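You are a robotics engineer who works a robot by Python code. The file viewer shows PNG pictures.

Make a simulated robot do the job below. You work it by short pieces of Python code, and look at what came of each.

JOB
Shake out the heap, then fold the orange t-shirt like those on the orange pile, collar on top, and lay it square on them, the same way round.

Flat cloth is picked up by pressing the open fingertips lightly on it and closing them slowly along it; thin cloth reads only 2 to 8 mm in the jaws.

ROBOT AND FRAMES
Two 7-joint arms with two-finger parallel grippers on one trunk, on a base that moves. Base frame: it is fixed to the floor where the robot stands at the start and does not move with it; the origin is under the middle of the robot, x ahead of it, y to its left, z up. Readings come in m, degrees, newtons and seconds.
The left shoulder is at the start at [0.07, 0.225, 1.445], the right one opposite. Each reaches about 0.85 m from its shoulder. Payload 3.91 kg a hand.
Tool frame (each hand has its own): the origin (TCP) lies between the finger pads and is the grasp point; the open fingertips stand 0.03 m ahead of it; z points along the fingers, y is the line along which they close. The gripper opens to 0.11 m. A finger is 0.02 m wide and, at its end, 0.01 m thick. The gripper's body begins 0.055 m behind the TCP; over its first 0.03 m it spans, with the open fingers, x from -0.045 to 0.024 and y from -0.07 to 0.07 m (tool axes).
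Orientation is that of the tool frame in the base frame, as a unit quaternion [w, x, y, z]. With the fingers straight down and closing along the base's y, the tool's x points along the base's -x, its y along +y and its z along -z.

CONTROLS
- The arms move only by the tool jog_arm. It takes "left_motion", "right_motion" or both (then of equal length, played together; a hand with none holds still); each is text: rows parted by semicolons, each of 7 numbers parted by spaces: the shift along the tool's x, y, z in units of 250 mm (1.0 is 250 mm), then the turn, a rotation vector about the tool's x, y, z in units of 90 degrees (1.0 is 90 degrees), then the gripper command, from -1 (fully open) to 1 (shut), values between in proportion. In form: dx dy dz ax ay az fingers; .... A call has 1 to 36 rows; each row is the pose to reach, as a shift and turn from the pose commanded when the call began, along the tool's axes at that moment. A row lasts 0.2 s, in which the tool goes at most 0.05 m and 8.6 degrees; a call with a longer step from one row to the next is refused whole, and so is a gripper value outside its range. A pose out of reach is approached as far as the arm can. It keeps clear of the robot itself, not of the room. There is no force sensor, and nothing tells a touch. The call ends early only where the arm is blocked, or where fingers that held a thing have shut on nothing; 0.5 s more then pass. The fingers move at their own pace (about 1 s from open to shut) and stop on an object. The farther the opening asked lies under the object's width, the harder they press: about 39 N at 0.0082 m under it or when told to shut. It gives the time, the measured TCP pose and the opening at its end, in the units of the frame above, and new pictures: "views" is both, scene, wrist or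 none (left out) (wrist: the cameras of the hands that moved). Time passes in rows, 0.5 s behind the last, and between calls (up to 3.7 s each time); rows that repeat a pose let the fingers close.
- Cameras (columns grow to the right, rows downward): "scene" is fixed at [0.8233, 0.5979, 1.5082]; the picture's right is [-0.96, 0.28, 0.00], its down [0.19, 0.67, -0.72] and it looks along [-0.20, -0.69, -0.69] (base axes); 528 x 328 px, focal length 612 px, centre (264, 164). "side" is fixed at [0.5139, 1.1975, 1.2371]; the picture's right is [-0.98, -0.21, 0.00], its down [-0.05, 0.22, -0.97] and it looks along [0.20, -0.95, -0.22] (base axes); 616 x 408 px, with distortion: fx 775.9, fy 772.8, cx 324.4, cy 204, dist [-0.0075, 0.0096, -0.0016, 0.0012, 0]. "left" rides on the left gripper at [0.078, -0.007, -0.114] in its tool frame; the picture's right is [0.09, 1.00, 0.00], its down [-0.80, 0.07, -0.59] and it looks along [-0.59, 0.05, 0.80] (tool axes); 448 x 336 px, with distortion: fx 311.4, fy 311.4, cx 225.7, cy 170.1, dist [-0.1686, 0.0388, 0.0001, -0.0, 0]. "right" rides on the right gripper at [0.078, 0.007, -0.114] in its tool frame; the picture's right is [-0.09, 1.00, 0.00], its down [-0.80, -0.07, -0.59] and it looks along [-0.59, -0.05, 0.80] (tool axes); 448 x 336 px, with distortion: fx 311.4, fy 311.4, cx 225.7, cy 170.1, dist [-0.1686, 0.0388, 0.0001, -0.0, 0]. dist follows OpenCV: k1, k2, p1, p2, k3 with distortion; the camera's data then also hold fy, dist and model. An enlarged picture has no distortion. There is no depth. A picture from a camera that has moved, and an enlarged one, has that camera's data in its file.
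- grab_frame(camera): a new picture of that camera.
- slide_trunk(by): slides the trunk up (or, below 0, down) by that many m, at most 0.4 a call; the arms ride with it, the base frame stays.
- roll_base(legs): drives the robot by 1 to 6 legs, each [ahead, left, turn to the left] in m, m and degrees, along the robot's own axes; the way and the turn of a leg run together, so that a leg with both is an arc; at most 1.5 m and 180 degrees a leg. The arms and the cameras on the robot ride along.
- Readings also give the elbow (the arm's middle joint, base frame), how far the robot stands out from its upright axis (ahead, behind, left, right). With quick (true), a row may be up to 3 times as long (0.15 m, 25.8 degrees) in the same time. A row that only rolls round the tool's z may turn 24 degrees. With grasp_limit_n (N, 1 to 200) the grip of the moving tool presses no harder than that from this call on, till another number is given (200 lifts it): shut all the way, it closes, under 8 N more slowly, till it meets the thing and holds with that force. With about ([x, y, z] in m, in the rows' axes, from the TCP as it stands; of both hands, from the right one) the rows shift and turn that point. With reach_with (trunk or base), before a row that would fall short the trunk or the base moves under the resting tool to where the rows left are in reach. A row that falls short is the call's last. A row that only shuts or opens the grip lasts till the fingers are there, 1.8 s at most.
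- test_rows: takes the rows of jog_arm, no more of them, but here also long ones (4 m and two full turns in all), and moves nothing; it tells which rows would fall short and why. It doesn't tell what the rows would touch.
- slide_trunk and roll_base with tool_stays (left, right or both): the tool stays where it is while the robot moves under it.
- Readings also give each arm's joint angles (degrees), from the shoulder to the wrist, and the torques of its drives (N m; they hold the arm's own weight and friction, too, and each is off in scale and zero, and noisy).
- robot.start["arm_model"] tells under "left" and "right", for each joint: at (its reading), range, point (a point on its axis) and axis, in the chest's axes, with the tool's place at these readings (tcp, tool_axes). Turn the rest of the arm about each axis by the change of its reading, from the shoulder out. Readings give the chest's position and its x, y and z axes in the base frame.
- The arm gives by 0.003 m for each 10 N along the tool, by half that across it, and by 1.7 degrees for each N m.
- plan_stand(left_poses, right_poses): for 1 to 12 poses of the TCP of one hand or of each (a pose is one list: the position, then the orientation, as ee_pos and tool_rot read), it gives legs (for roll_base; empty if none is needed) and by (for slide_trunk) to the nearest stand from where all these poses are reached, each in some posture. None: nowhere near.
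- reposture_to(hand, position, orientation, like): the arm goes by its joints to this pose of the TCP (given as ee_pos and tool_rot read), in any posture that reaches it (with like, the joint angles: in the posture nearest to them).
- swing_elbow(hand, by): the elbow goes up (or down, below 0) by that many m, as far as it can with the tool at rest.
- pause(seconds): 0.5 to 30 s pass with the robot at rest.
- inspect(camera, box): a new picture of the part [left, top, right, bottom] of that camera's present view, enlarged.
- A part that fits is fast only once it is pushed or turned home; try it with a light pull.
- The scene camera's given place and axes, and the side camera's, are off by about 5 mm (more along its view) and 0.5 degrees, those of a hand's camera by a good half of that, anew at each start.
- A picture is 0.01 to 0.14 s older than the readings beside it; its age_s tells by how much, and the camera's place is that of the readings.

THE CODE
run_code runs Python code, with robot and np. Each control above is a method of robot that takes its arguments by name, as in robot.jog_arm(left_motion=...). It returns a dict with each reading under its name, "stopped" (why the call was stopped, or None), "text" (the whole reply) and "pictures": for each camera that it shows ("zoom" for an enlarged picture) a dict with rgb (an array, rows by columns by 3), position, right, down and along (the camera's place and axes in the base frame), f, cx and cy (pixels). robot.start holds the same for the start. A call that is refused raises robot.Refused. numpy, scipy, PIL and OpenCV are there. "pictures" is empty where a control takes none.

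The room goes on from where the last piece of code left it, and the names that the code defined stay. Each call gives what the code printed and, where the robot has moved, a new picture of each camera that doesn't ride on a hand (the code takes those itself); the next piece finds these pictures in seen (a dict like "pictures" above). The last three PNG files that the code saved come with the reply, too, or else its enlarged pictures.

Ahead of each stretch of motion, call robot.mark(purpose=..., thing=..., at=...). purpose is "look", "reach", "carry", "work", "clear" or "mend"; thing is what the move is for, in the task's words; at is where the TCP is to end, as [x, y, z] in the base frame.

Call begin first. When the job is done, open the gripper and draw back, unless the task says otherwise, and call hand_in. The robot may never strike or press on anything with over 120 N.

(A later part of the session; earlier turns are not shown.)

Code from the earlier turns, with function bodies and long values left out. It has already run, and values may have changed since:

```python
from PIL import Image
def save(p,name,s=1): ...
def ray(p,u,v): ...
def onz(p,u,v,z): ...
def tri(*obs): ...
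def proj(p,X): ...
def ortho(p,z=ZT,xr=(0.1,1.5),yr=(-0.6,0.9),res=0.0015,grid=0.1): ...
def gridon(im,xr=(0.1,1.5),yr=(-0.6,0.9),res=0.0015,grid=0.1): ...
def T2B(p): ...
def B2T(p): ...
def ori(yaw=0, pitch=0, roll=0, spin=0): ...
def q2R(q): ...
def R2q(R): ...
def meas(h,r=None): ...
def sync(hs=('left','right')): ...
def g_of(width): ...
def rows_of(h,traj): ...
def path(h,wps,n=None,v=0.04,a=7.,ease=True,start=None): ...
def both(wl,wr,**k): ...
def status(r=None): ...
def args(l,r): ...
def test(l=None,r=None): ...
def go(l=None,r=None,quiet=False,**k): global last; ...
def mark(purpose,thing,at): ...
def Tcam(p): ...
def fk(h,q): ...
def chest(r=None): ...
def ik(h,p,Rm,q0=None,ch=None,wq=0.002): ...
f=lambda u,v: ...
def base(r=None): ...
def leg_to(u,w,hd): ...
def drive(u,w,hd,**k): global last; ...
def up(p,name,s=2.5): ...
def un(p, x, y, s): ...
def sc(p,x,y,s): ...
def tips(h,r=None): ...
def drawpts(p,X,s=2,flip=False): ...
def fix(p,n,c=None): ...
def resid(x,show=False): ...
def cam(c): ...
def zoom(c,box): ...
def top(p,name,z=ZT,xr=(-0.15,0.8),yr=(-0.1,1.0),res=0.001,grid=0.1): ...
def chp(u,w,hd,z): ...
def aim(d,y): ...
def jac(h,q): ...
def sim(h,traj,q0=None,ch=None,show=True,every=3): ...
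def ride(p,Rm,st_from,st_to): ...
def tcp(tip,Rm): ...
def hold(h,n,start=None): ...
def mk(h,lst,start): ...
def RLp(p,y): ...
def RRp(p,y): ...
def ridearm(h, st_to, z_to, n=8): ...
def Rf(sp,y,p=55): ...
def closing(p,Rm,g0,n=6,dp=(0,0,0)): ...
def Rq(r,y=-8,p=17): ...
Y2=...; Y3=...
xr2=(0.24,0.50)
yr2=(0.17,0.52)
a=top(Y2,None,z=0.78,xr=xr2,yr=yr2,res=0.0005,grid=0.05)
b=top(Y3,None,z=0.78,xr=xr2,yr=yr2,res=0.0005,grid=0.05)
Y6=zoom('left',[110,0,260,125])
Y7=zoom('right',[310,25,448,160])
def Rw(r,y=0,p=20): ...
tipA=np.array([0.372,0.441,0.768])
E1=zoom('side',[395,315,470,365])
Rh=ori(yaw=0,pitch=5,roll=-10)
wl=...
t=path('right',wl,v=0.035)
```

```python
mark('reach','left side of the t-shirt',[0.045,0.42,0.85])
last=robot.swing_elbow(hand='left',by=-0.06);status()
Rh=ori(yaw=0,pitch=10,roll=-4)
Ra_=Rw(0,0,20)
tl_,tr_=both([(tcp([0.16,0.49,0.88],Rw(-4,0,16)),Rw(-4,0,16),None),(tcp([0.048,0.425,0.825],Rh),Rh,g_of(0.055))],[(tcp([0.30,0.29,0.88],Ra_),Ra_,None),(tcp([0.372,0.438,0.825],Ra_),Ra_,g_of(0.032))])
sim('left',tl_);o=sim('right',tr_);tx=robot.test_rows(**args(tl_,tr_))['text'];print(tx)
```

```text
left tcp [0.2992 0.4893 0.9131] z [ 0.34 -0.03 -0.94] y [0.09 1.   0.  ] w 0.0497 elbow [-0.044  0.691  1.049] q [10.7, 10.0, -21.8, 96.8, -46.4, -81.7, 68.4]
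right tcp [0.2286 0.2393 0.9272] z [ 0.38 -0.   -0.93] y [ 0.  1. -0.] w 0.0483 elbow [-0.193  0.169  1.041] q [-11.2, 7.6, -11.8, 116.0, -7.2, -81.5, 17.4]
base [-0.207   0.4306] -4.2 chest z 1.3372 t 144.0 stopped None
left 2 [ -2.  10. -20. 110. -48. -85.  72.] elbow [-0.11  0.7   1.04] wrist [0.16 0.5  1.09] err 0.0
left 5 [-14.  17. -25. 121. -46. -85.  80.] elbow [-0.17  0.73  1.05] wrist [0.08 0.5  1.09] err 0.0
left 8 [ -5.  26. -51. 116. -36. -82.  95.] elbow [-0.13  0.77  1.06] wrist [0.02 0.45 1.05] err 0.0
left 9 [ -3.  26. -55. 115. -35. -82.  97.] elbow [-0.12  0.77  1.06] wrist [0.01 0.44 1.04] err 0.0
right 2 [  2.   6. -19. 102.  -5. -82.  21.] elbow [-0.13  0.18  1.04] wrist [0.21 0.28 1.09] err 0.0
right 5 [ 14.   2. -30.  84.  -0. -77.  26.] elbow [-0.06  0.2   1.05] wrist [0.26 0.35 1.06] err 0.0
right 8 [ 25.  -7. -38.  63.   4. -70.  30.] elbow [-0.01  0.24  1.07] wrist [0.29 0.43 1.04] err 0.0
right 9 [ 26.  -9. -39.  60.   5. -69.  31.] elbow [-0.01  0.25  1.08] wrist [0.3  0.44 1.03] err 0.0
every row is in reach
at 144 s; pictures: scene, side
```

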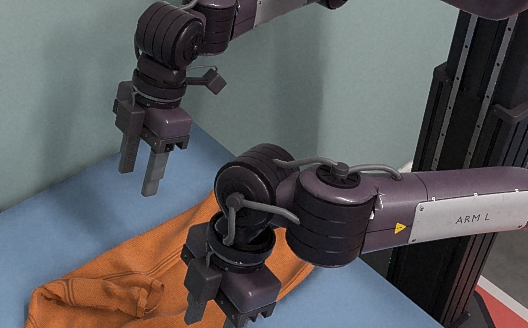

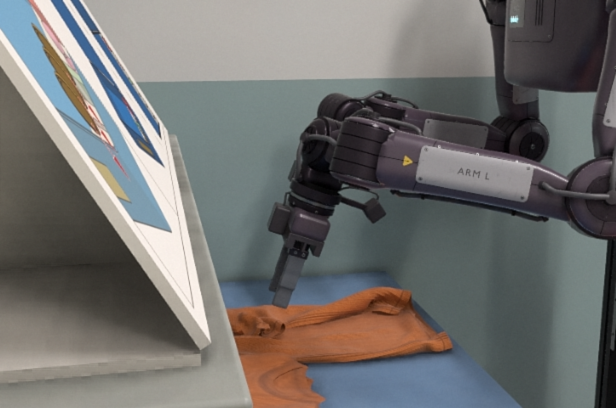

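```python
go(l=tl_,r=tr_)
F1=cam('left');up(F1,'l.png',2.2)
F2=cam('right');up(F2,'r.png',2.2)
F3=zoom('side',[385,300,485,370]);save(F3,'z1.png',1.6)
```

```text
left tcp [0.0428 0.4263 0.8543] z [ 0.17 -0.07 -0.98] y [ 0.01  1.   -0.07] w 0.0536 elbow [-0.116  0.768  1.061] q [-2.9, 26.2, -56.8, 115.3, -30.6, -82.3, 95.3]
right tcp [0.3618 0.4392 0.8522] z [ 0.34 -0.   -0.94] y [ 0.  1. -0.] w 0.0324 elbow [-0.008  0.248  1.078] q [25.4, -8.3, -39.0, 60.7, 5.6, -69.3, 30.7]
base [-0.207   0.4306] -4.2 chest z 1.3372 t 146.6 stopped None
at 147 s; pictures: scene, side, l.png, r.png, z1.png
```

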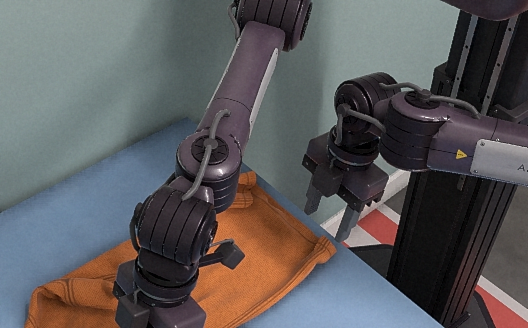

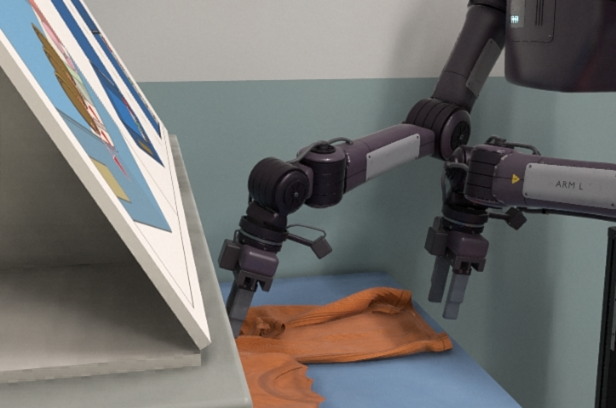

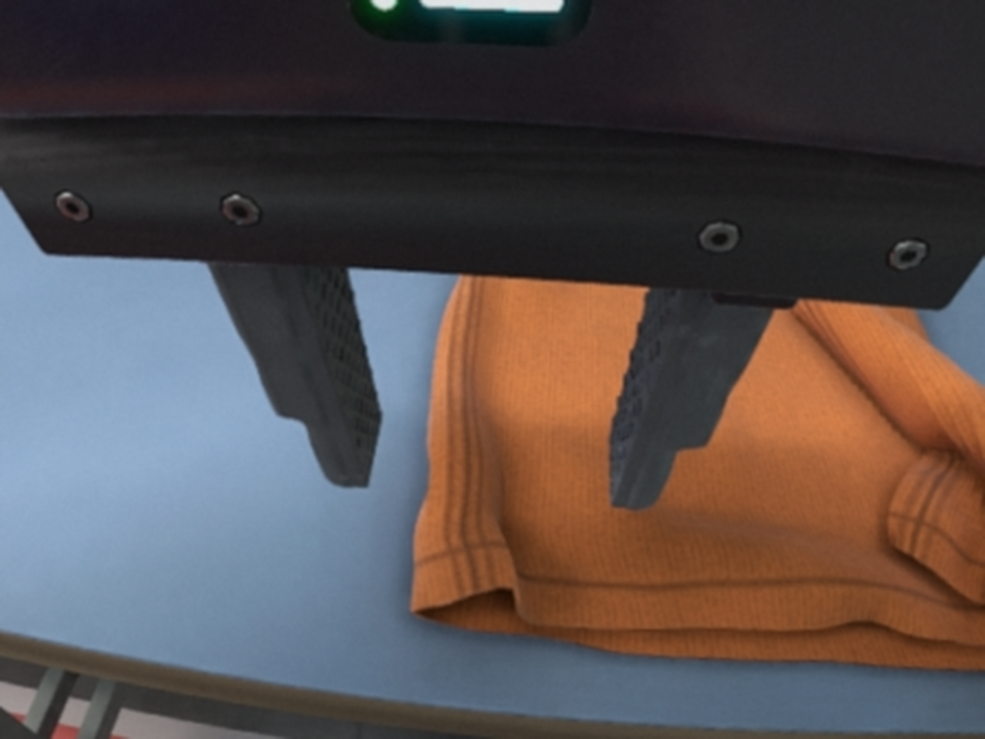

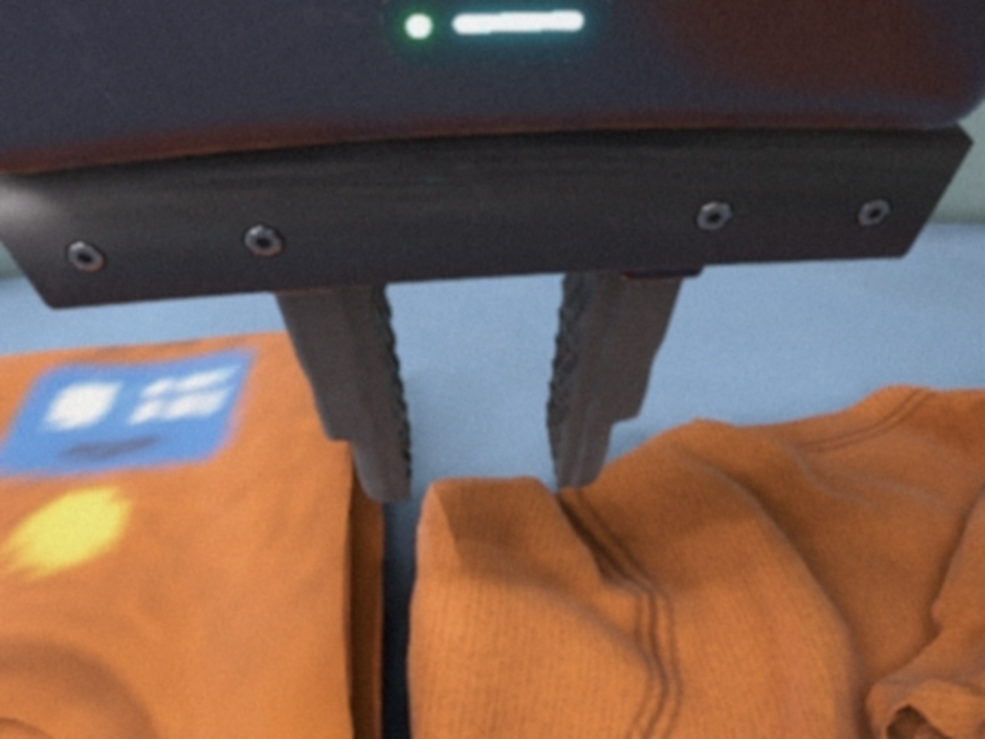

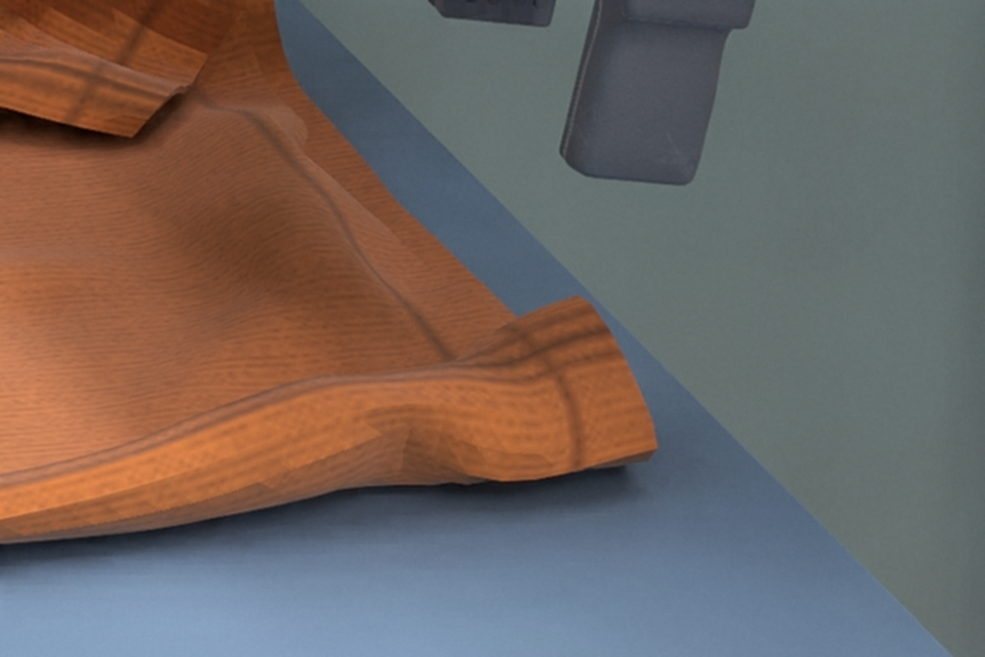

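```python
A_=tri(un(F1,412,610,2.2),sc(F3,657,450,1.6));B_=tri(un(F1,512,588,2.2),sc(F3,580,296,1.6));print(A_,B_)
print('R corner',tri(un(F1,890,543,2.2),sc(F3,133,137,1.6)))
print('hem edge',[onz(*un(F1,x,y,2.2),z)[:2].round(3) for x,y,z in[(620,652,0.764),(900,668,0.764),(700,632,0.77),(700,582,0.772)]])
print('sleeve',[onz(*un(F2,x,y,2.2),z)[:2].round(3) for x,y,z in[(435,483,0.795),(412,620,0.785),(385,540,0.772),(350,470,0.79),(535,479,0.795)]])
```

```text
(array([0.0347, 0.4415, 0.7681]), [0.0017, 0.0017]) (array([0.0372, 0.4148, 0.7841]), [0.0009, 0.0009])
R corner (array([0.0729, 0.2864, 0.7683]), [0.0013, 0.0013])
hem edge [array([0.032, 0.381]), array([0.031, 0.293]), array([0.037, 0.359]), array([0.052, 0.357])]
sleeve [array([0.394, 0.452]), array([0.356, 0.459]), array([0.395, 0.469]), array([0.408, 0.478]), array([0.393, 0.423])]
at 147 s; pictures: none, as the robot has not moved
```

```python
pl_=tcp([0.053,0.426,0.7652],Rh);pr_=tcp([0.378,0.4395,0.769],Ra_)
tl_,tr_=both([(pl_,Rh,g_of(0.05))],[(pr_,Ra_,None)],n=5)
tl_+=closing(pl_,Rh,tl_[-1][2],n=4);tr_+=closing(pr_,Ra_,tr_[-1][2],n=4,dp=(0,-0.002,0))
mark('reach','left sleeve and hem corner of the t-shirt',pr_)
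go(l=tl_,r=tr_)
F1=cam('left');up(F1,'l.png',2.2)
F2=cam('right');up(F2,'r.png',2.2)
```

```text
left tcp [0.0477 0.4272 0.7946] z [ 0.17 -0.06 -0.98] y [ 0.01  1.   -0.06] w 0.0028 elbow [-0.073  0.773  1.067] q [6.6, 28.1, -68.5, 104.4, -24.9, -72.4, 99.4]
right tcp [0.3681 0.4379 0.7963] z [ 0.35 -0.   -0.94] y [ 0.  1. -0.] w 0.0039 elbow [0.012 0.254 1.091] q [30.0, -9.6, -41.8, 45.3, -0.6, -58.0, 39.4]
base [-0.207   0.4306] -4.2 chest z 1.3378 t 150.4 stopped None
at 150 s; pictures: scene, side, l.png, r.png
```

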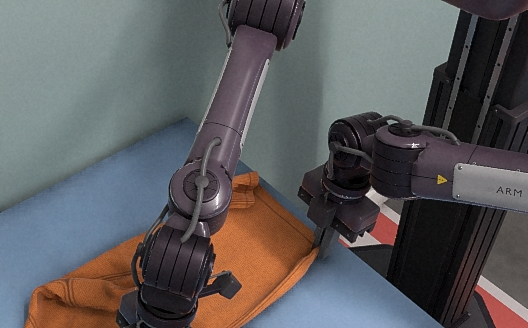

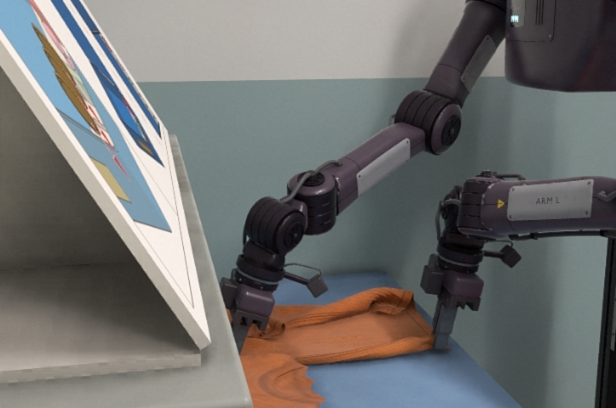

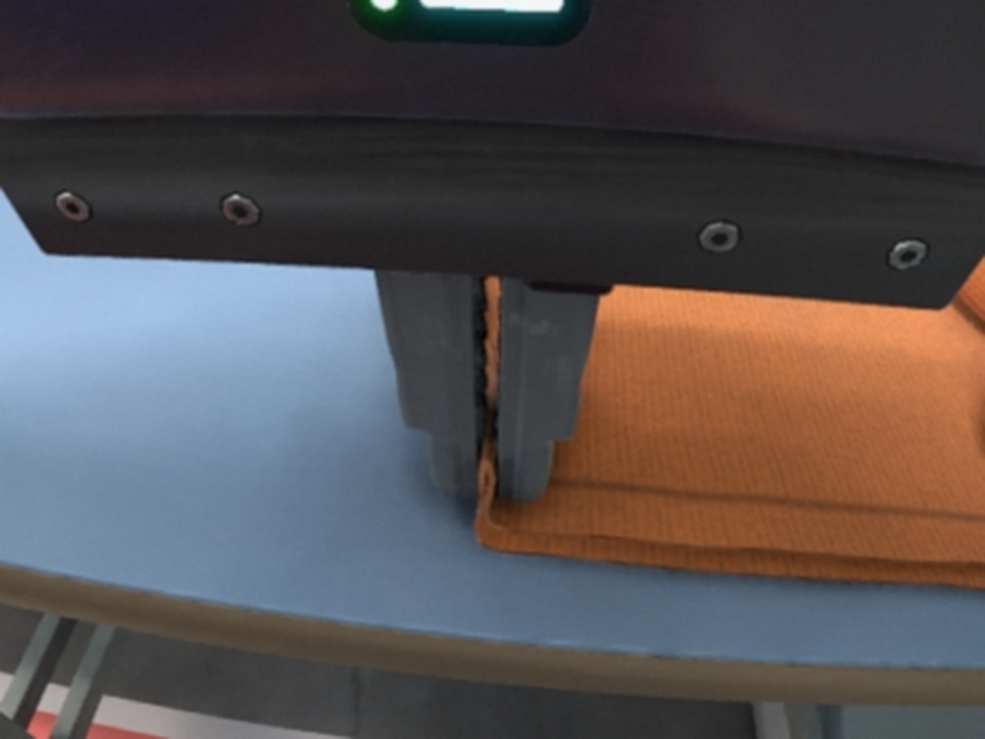

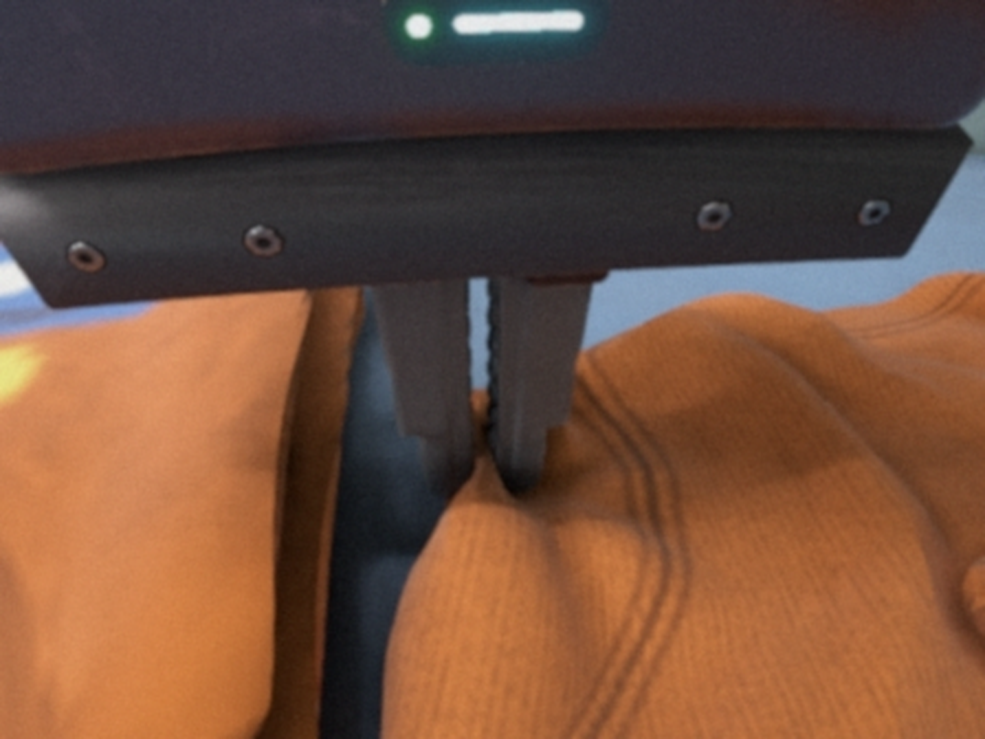

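```python
Rb_=Rw(8,0,20)
tr_=path('right',[(tcp([0.378,0.445,0.805],Ra_),Ra_,None),(tcp([0.38,0.478,0.828],Rb_),Rb_,None)],v=0.02)
tl_=path('left',[(tcp([0.053,0.426,0.785],Rh),Rh,None)],n=len(tr_))
mark('work','fold the left side of the t-shirt',tr_[-1][0])
go(l=tl_,r=tr_)
F2=cam('right');up(F2,'r.png',2.2)
F3=zoom('side',[205,275,465,385]);save(F3,'z1.png',2)
F4=cam('scene');top(F4,'o2.png',z=0.775,xr=(0,0.5),yr=(0.15,0.5),res=0.0006,grid=0.05)
```

```text
left tcp [0.048  0.4271 0.8144] z [ 0.17 -0.06 -0.98] y [ 0.    1.   -0.06] w 0.0028 elbow [-0.085  0.773  1.066] q [3.9, 27.8, -64.4, 107.9, -27.7, -75.5, 98.9]
right tcp [0.3696 0.4733 0.8552] z [ 0.34  0.14 -0.93] y [-0.05  0.99  0.13] w 0.0039 elbow [0.007 0.249 1.087] q [28.8, -8.6, -37.3, 56.9, -13.2, -62.9, 46.2]
base [-0.207   0.4306] -4.2 chest z 1.3381 t 153.1 stopped None
at 153 s; pictures: scene, side, r.png, z1.png, o2.png
```

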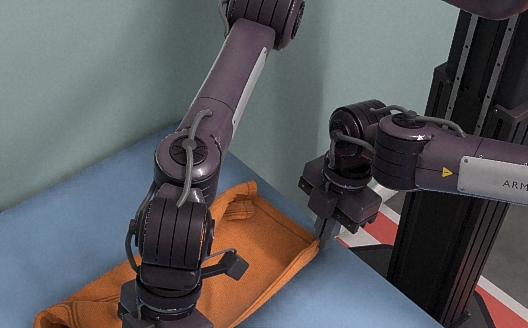

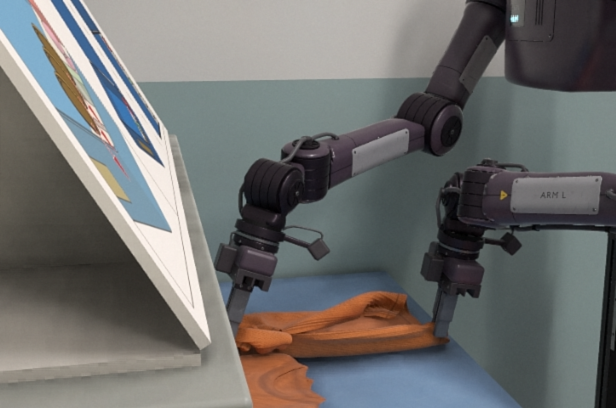

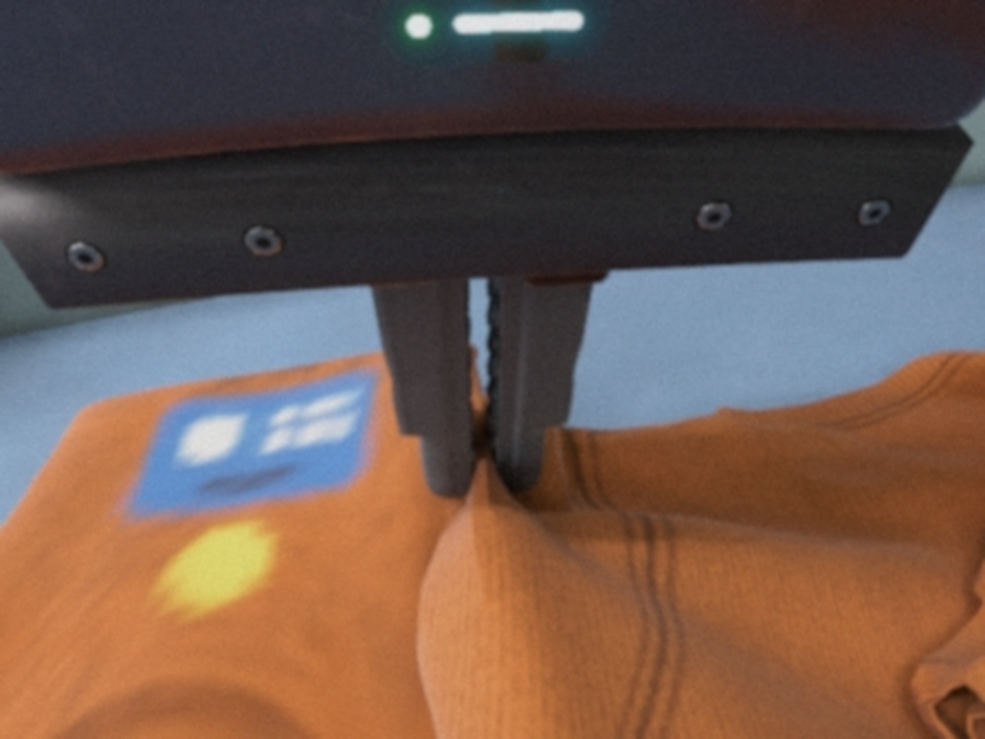

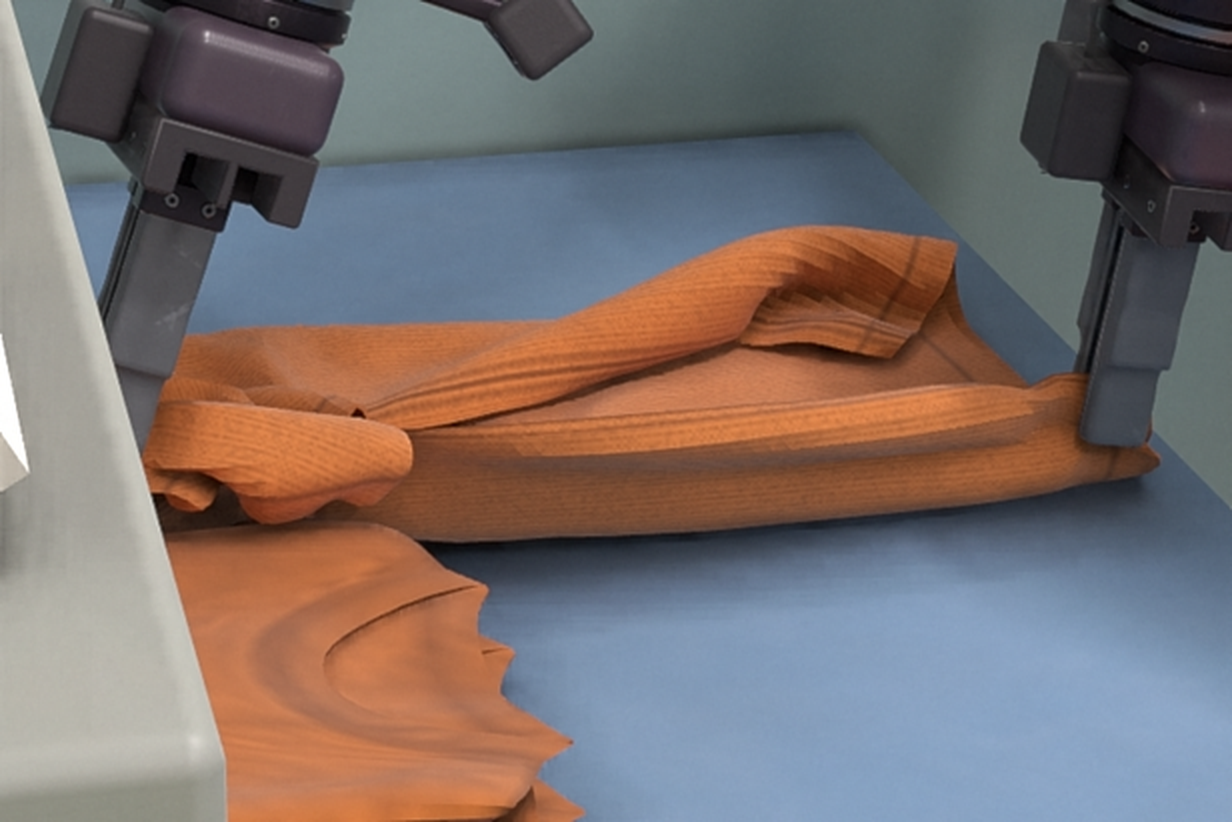

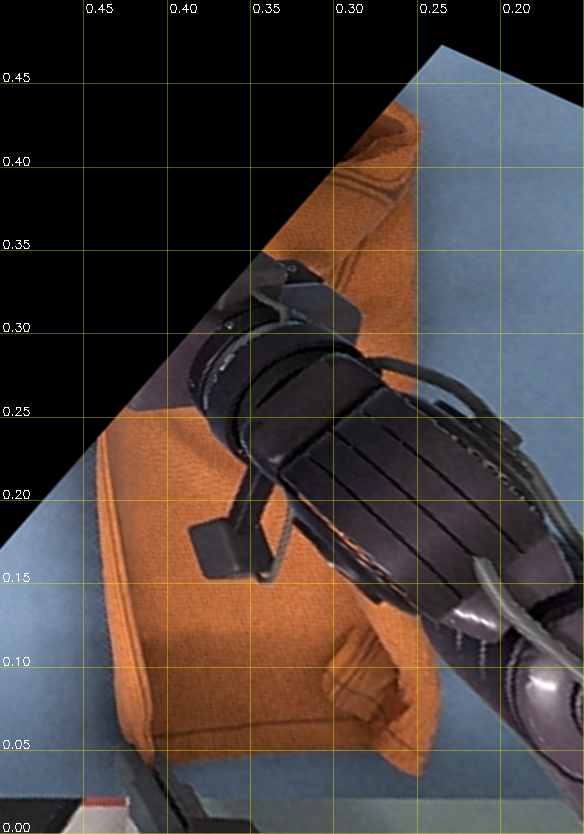

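```python
print([onz(*un(F2,x,y,2.2),z)[:2].round(3) for x,y,z in[(725,409,0.767),(940,352,0.775)]])
def Rk(r): return ori(yaw=0,pitch=10,roll=r)
wr=[(tcp(p,Rm),Rm,None) for p,Rm in [([0.378,0.44,0.84],Rw(14)),([0.376,0.40,0.828],Rw(22)),([0.375,0.374,0.795],Rw(28))]]
wl=[(tcp(p,Rm),Rm,None) for p,Rm in [([0.053,0.41,0.804],Rk(0)),([0.053,0.385,0.802],Rk(6)),([0.053,0.366,0.783],Rk(12))]]
tl_,tr_=both(wl,wr,n=9)
sim('left',tl_);o=sim('right',tr_);tx=robot.test_rows(**args(tl_,tr_))['text'];print(tx)
if 'every' in tx:
    go(l=tl_,r=tr_)
    F1=cam('left');up(F1,'l.png',2.2)
    F2=cam('right');up(F2,'r.png',2.2)
    F3=zoom('side',[205,275,465,385]);save(F3,'z1.png',2)
```

```text
[array([0.455, 0.393]), array([0.459, 0.304])]
left 2 [  2.  21. -61. 107. -30. -85.  97.] elbow [-0.09  0.74  1.05] wrist [0.01 0.41 1.02] err 0.0
left 5 [  6.  12. -65.  98. -29. -93.  98.] elbow [-0.08  0.69  1.04] wrist [0.02 0.35 1.02] err 0.0
left 8 [  9.   6. -69.  89. -27. -95. 100.] elbow [-0.07  0.66  1.04] wrist [0.02 0.32 0.99] err 0.0
right 2 [ 24.  -6. -26.  64. -23. -63.  44.] elbow [-0.01  0.23  1.07] wrist [0.31 0.39 1.04] err 0.0
right 5 [ 21.  -5. -11.  64. -37. -57.  40.] elbow [-0.03  0.22  1.07] wrist [0.31 0.31 1.02] err 0.0
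right 8 [ 23.  -3.  -5.  55. -43. -49.  36.] elbow [-0.02  0.21  1.07] wrist [0.31 0.27 0.98] err 0.0
every row is in reach
left tcp [0.0481 0.3588 0.812 ] z [ 0.17  0.21 -0.96] y [-0.04  0.98  0.21] w 0.0028 elbow [-0.066  0.662  1.043] q [9.0, 6.3, -69.3, 89.1, -25.6, -95.8, 99.1]
right tcp [0.3657 0.3592 0.8194] z [ 0.3   0.46 -0.83] y [-0.16  0.89  0.44] w 0.0039 elbow [-0.022  0.212  1.067] q [21.6, -3.2, -4.4, 56.5, -42.4, -49.5, 35.3]
base [-0.207   0.4306] -4.2 chest z 1.3381 t 156.6 stopped None
at 158 s; pictures: scene, side, l.png, r.png, z1.png
```

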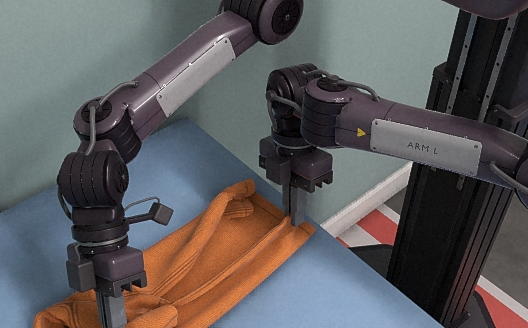

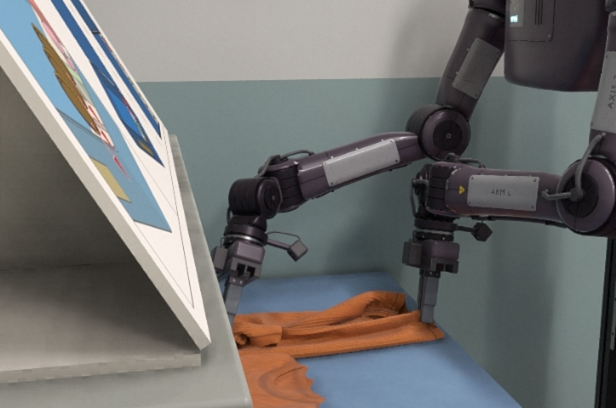

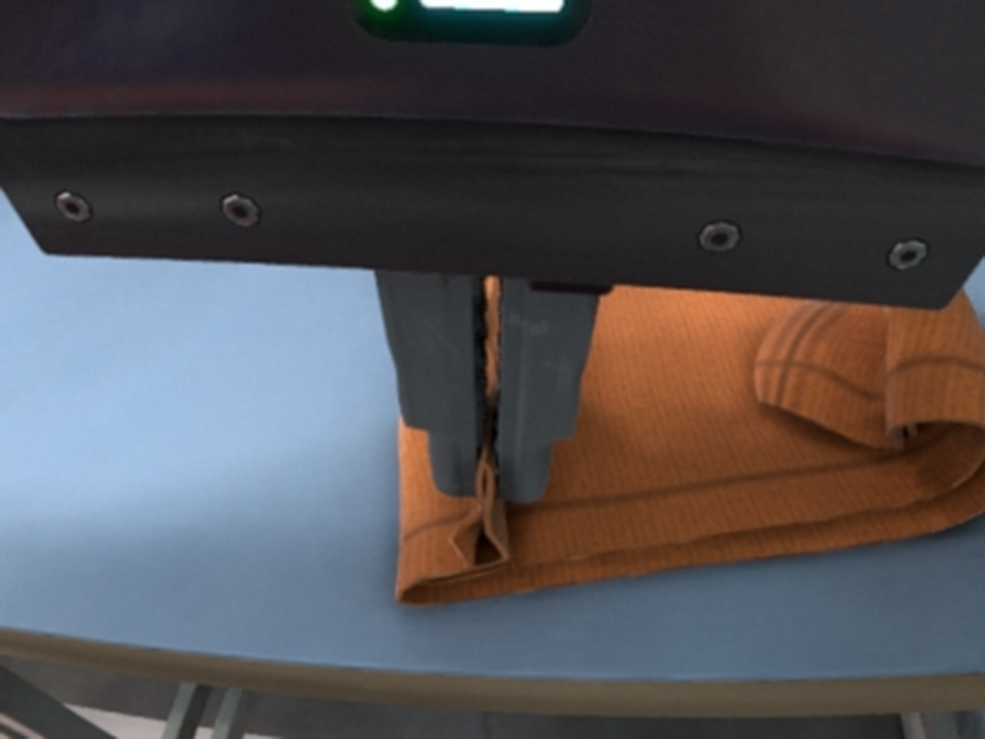

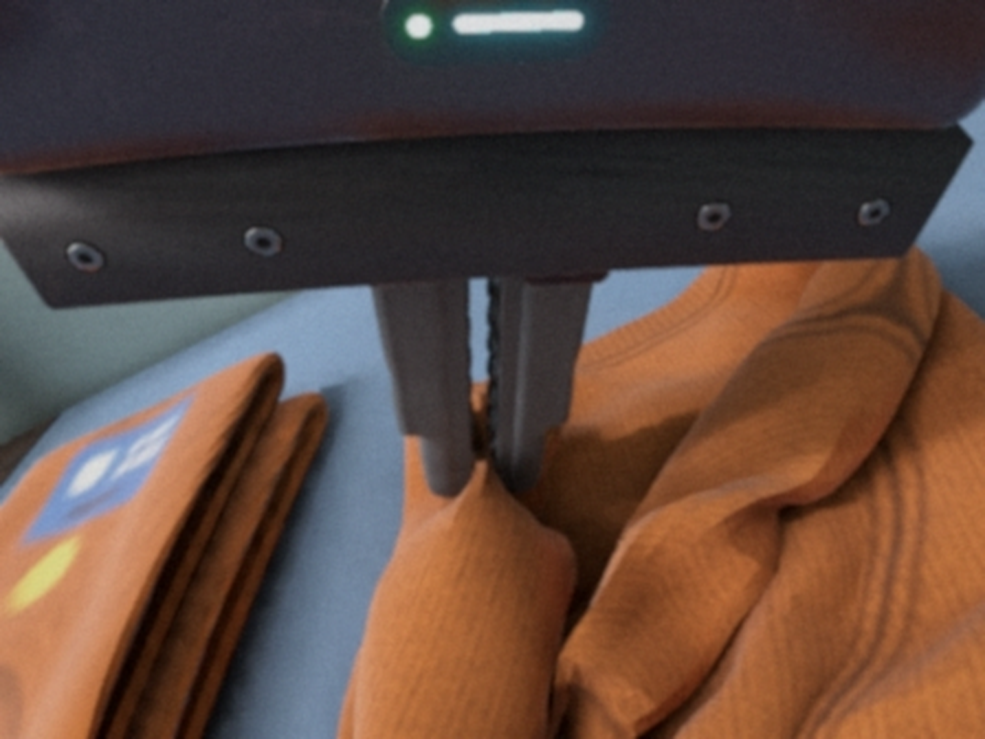

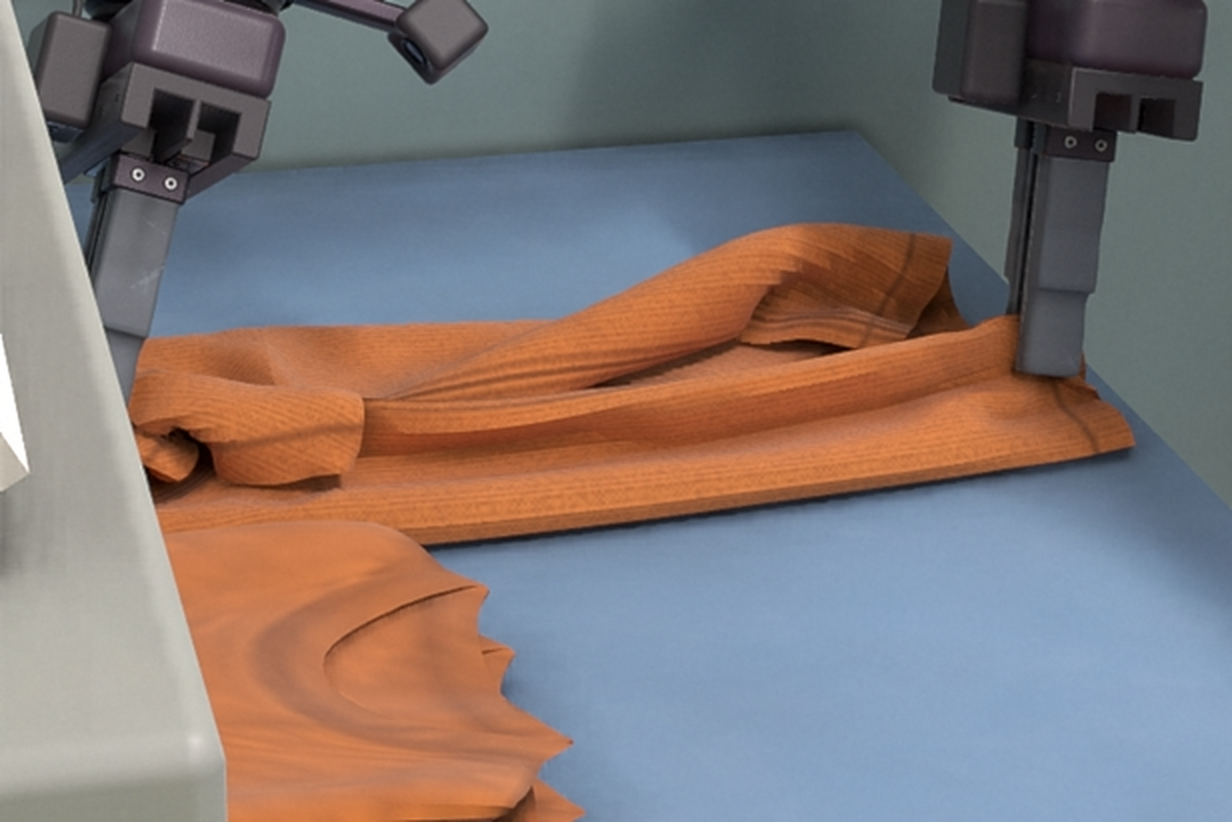

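```python
print('L crease hem',tri(un(F1,398,600,2.2),sc(F3,1133,445,2)))
print('side',[onz(*sc(F3,x,y,2),0.765)[:2].round(3) for x,y in[(1100,455),(800,498),(435,544)]])
print('right cam',[onz(*un(F2,x,y,2.2),0.773)[:2].round(3) for x,y in[(405,440),(400,530),(340,735)]])
F4=cam('scene');top(F4,'o2.png',z=0.772,xr=(0,0.5),yr=(0.15,0.5),res=0.0006,grid=0.05)
F5=zoom('scene',[100,150,330,328]);save(F5,'z2.png',2.2)
```

```text
L crease hem (array([0.0266, 0.3887, 0.7629]), [0.0006, 0.0006])
side [array([0.042, 0.4  ]), array([0.149, 0.412]), array([0.27 , 0.421])]
right cam [array([0.422, 0.417]), array([0.381, 0.41 ]), array([0.323, 0.414])]
at 159 s; pictures: o2.png, z2.png
```

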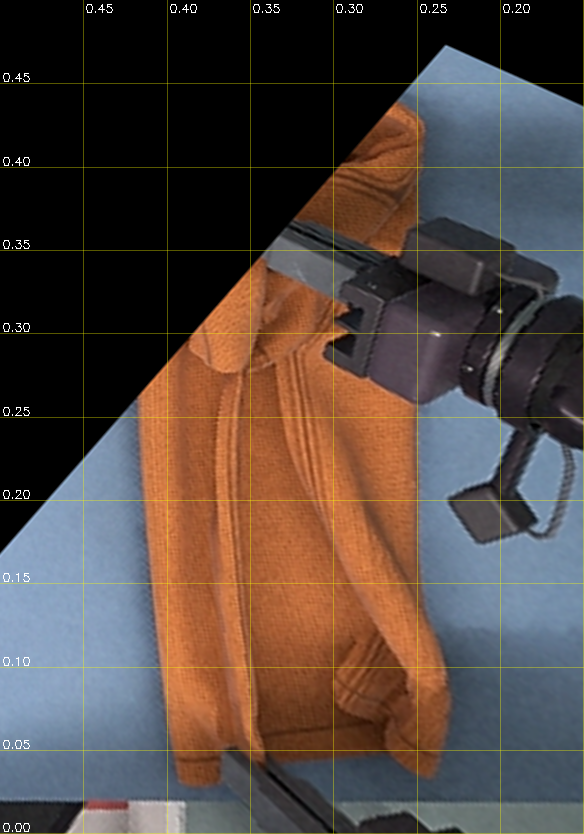

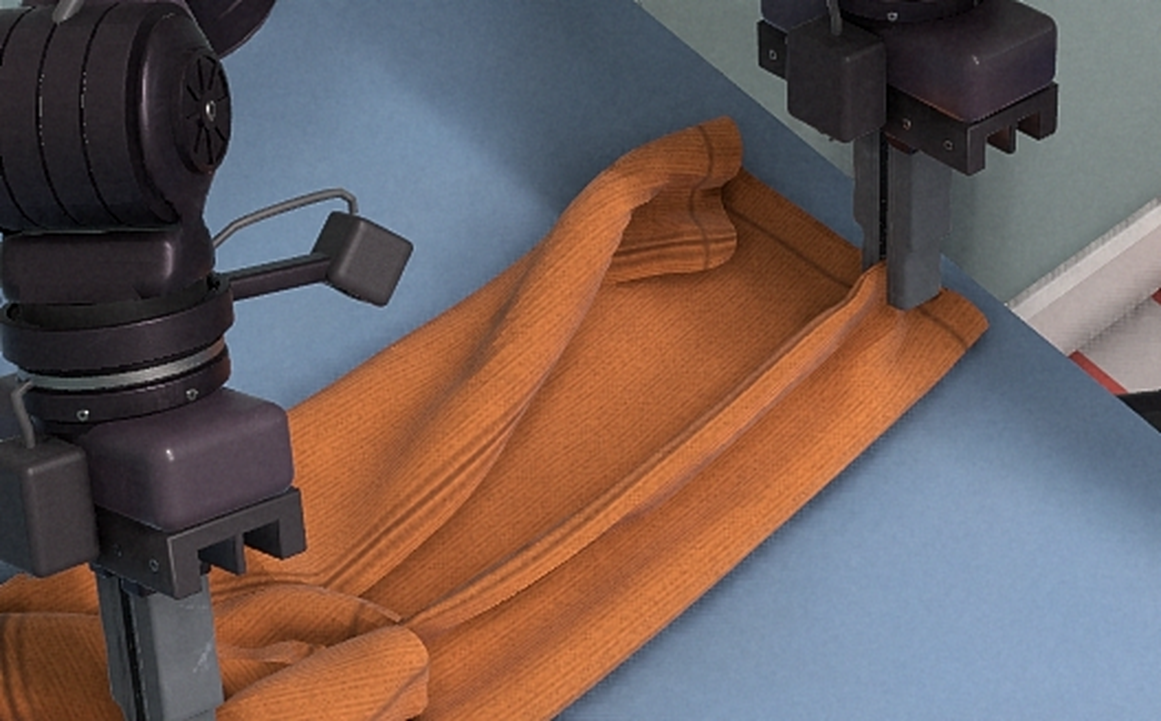

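```python
wr=[(tcp(p,Rm),Rm,None) for p,Rm in [([0.377,0.405,0.815],Rw(22)),([0.379,0.44,0.806],Rw(12)),([0.38,0.454,0.79],Rw(10))]]
t=path('right',wr,v=0.022,ease=False)
wr=[(tcp(p,Rm),Rm,None) for p,Rm in [([0.379,0.44,0.803],Rw(16)),([0.378,0.418,0.803],Rw(24)),([0.377,0.404,0.789],Rw(30))]]
t+=path('right',wr,v=0.018,ease=False,start=t[-1])
mark('work','fold the left side of the t-shirt',t[-1][0])
go(r=t)
F2=cam('right');up(F2,'r.png',2.2)
F3=zoom('side',[205,275,465,385]);save(F3,'z1.png',2)
F4=cam('scene');top(F4,'o2.png',z=0.772,xr=(0,0.5),yr=(0.15,0.5),res=0.0006,grid=0.05)
```

```text
left tcp [0.0479 0.3589 0.8117] z [ 0.17  0.21 -0.96] y [-0.04  0.98  0.21] w 0.0028 elbow [-0.066  0.662  1.043] q [9.0, 6.3, -69.4, 89.1, -25.6, -95.8, 99.2]
right tcp [0.3678 0.3882 0.8123] z [ 0.3   0.5  -0.82] y [-0.17  0.87  0.47] w 0.0039 elbow [-0.013  0.222  1.072] q [23.3, -5.1, -6.2, 51.8, -40.2, -46.4, 34.6]
base [-0.207   0.4306] -4.2 chest z 1.3381 t 162.1 stopped None
at 162 s; pictures: scene, side, r.png, z1.png, o2.png
```

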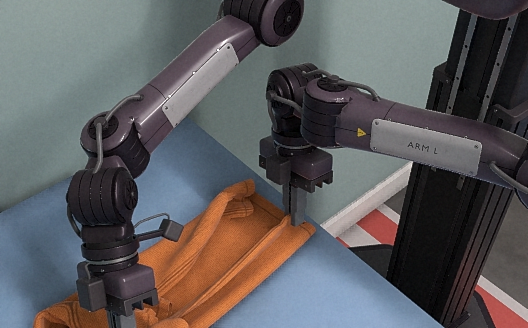

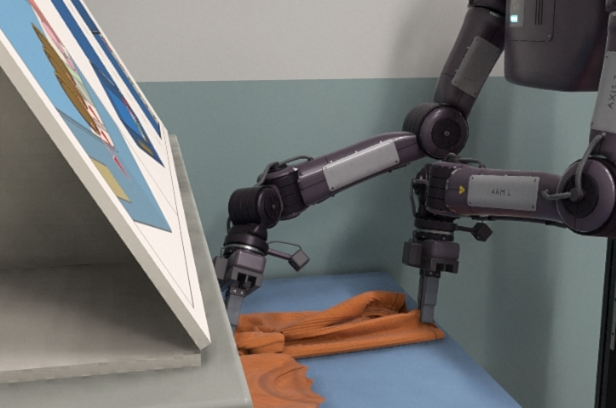

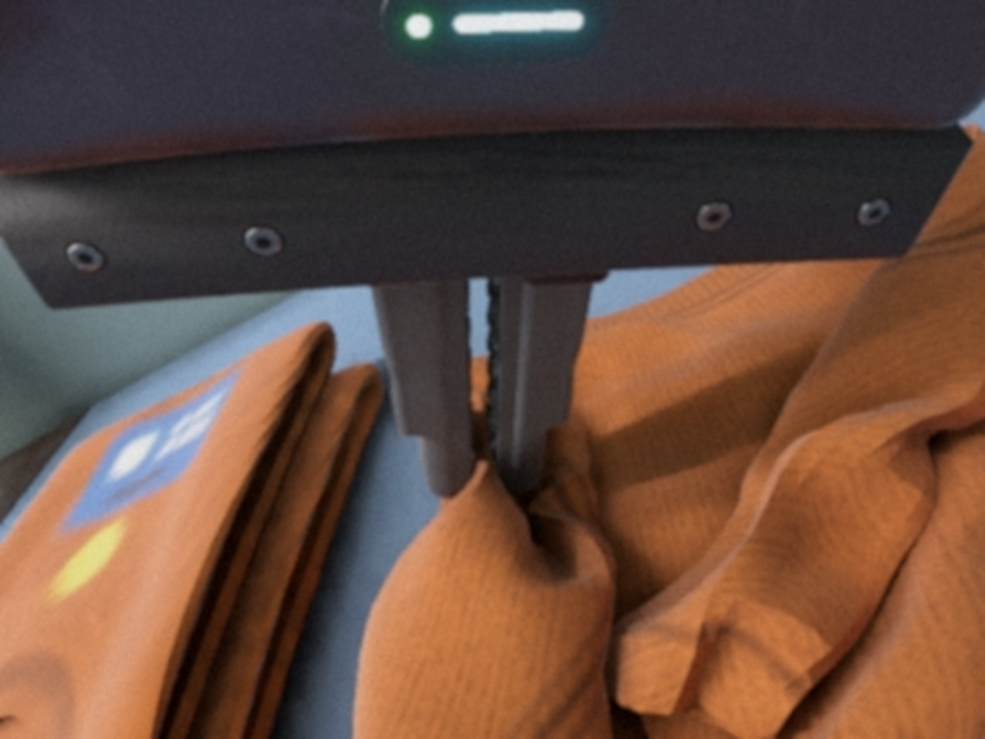

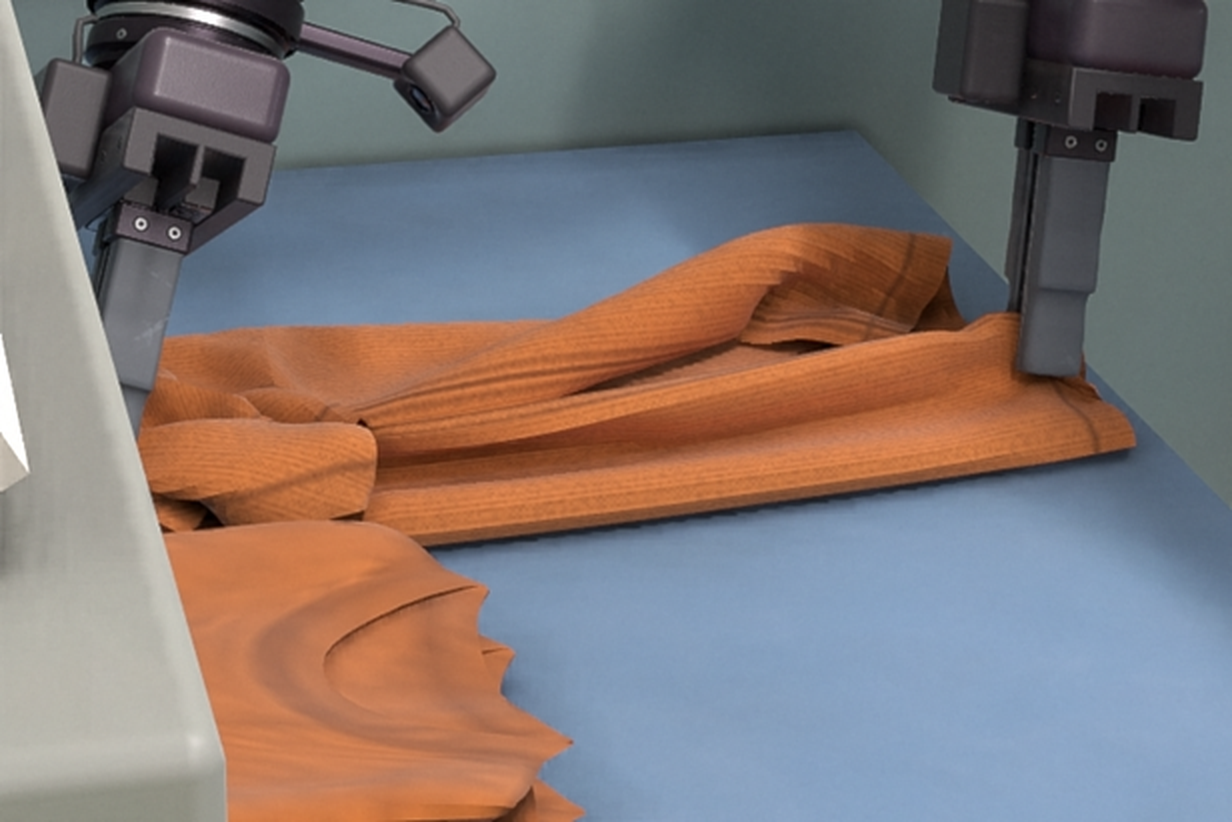

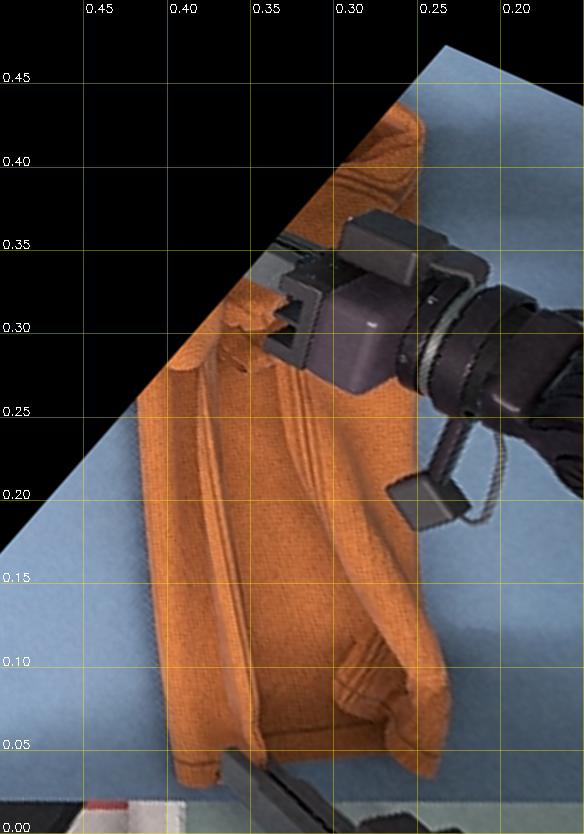

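```python
R5=Rw(30)
t=path('right',[(tcp([0.376,0.385,0.797],R5),R5,None),(tcp([0.375,0.364,0.792],R5),R5,None)],v=0.018,ease=False)
p=t[-1][0];t+=[(p+[0,0,0.002],R5,g_of(0.022)),(p+[0,-0.002,0.004],R5,g_of(0.022)),(p+[0,-0.004,0.006],R5,g_of(0.022))]
R6=Rw(4,0,22)
t+=path('right',[(p-0.045*R5[:,2],R5,None),(tcp([0.29,0.33,0.90],R6),R6,g_of(0.05))],start=t[-1],v=0.035)
o=sim('right',t,every=4);tx=robot.test_rows(**args(None,t))['text'];print(tx)
if 'every' in tx:
    mark('clear','left sleeve of the t-shirt',t[-1][0])
    go(r=t)
    F2=cam('right');up(F2,'r.png',2.2)
    F3=zoom('side',[205,275,465,385]);save(F3,'z1.png',2)
    top(F2,'o1.png',z=0.78,xr=(0.24,0.5),yr=(0.19,0.52),res=0.0004,grid=0.05)
```

```text
right 3 [ 23.  -2.  -2.  53. -46. -47.  35.] elbow [-0.01  0.2   1.07] wrist [0.31 0.25 0.97] err 0.0
right 7 [ 20.  -2.   2.  62. -54. -53.  41.] elbow [-0.03  0.2   1.06] wrist [0.3  0.23 1.  ] err 0.0
right 11 [  8.   3. -13.  94. -44. -74.  53.] elbow [-0.09  0.19  1.04] wrist [0.23 0.29 1.09] err 0.0
right 13 [  7.   7. -20. 101. -39. -80.  57.] elbow [-0.1   0.17  1.04] wrist [0.21 0.31 1.1 ] err 0.0
every row is in reach
left tcp [0.0479 0.3588 0.8117] z [ 0.17  0.21 -0.96] y [-0.04  0.98  0.21] w 0.0028 elbow [-0.066  0.662  1.042] q [9.0, 6.3, -69.3, 89.2, -25.7, -95.8, 99.1]
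right tcp [0.2786 0.3279 0.9268] z [ 0.37  0.07 -0.92] y [-0.03  1.    0.07] w 0.0508 elbow [-0.102  0.167  1.043] q [6.5, 7.4, -20.5, 101.4, -40.9, -80.1, 58.5]
base [-0.207   0.4306] -4.2 chest z 1.3376 t 166.4 stopped None
at 167 s; pictures: scene, side, r.png, z1.png, o1.png
```

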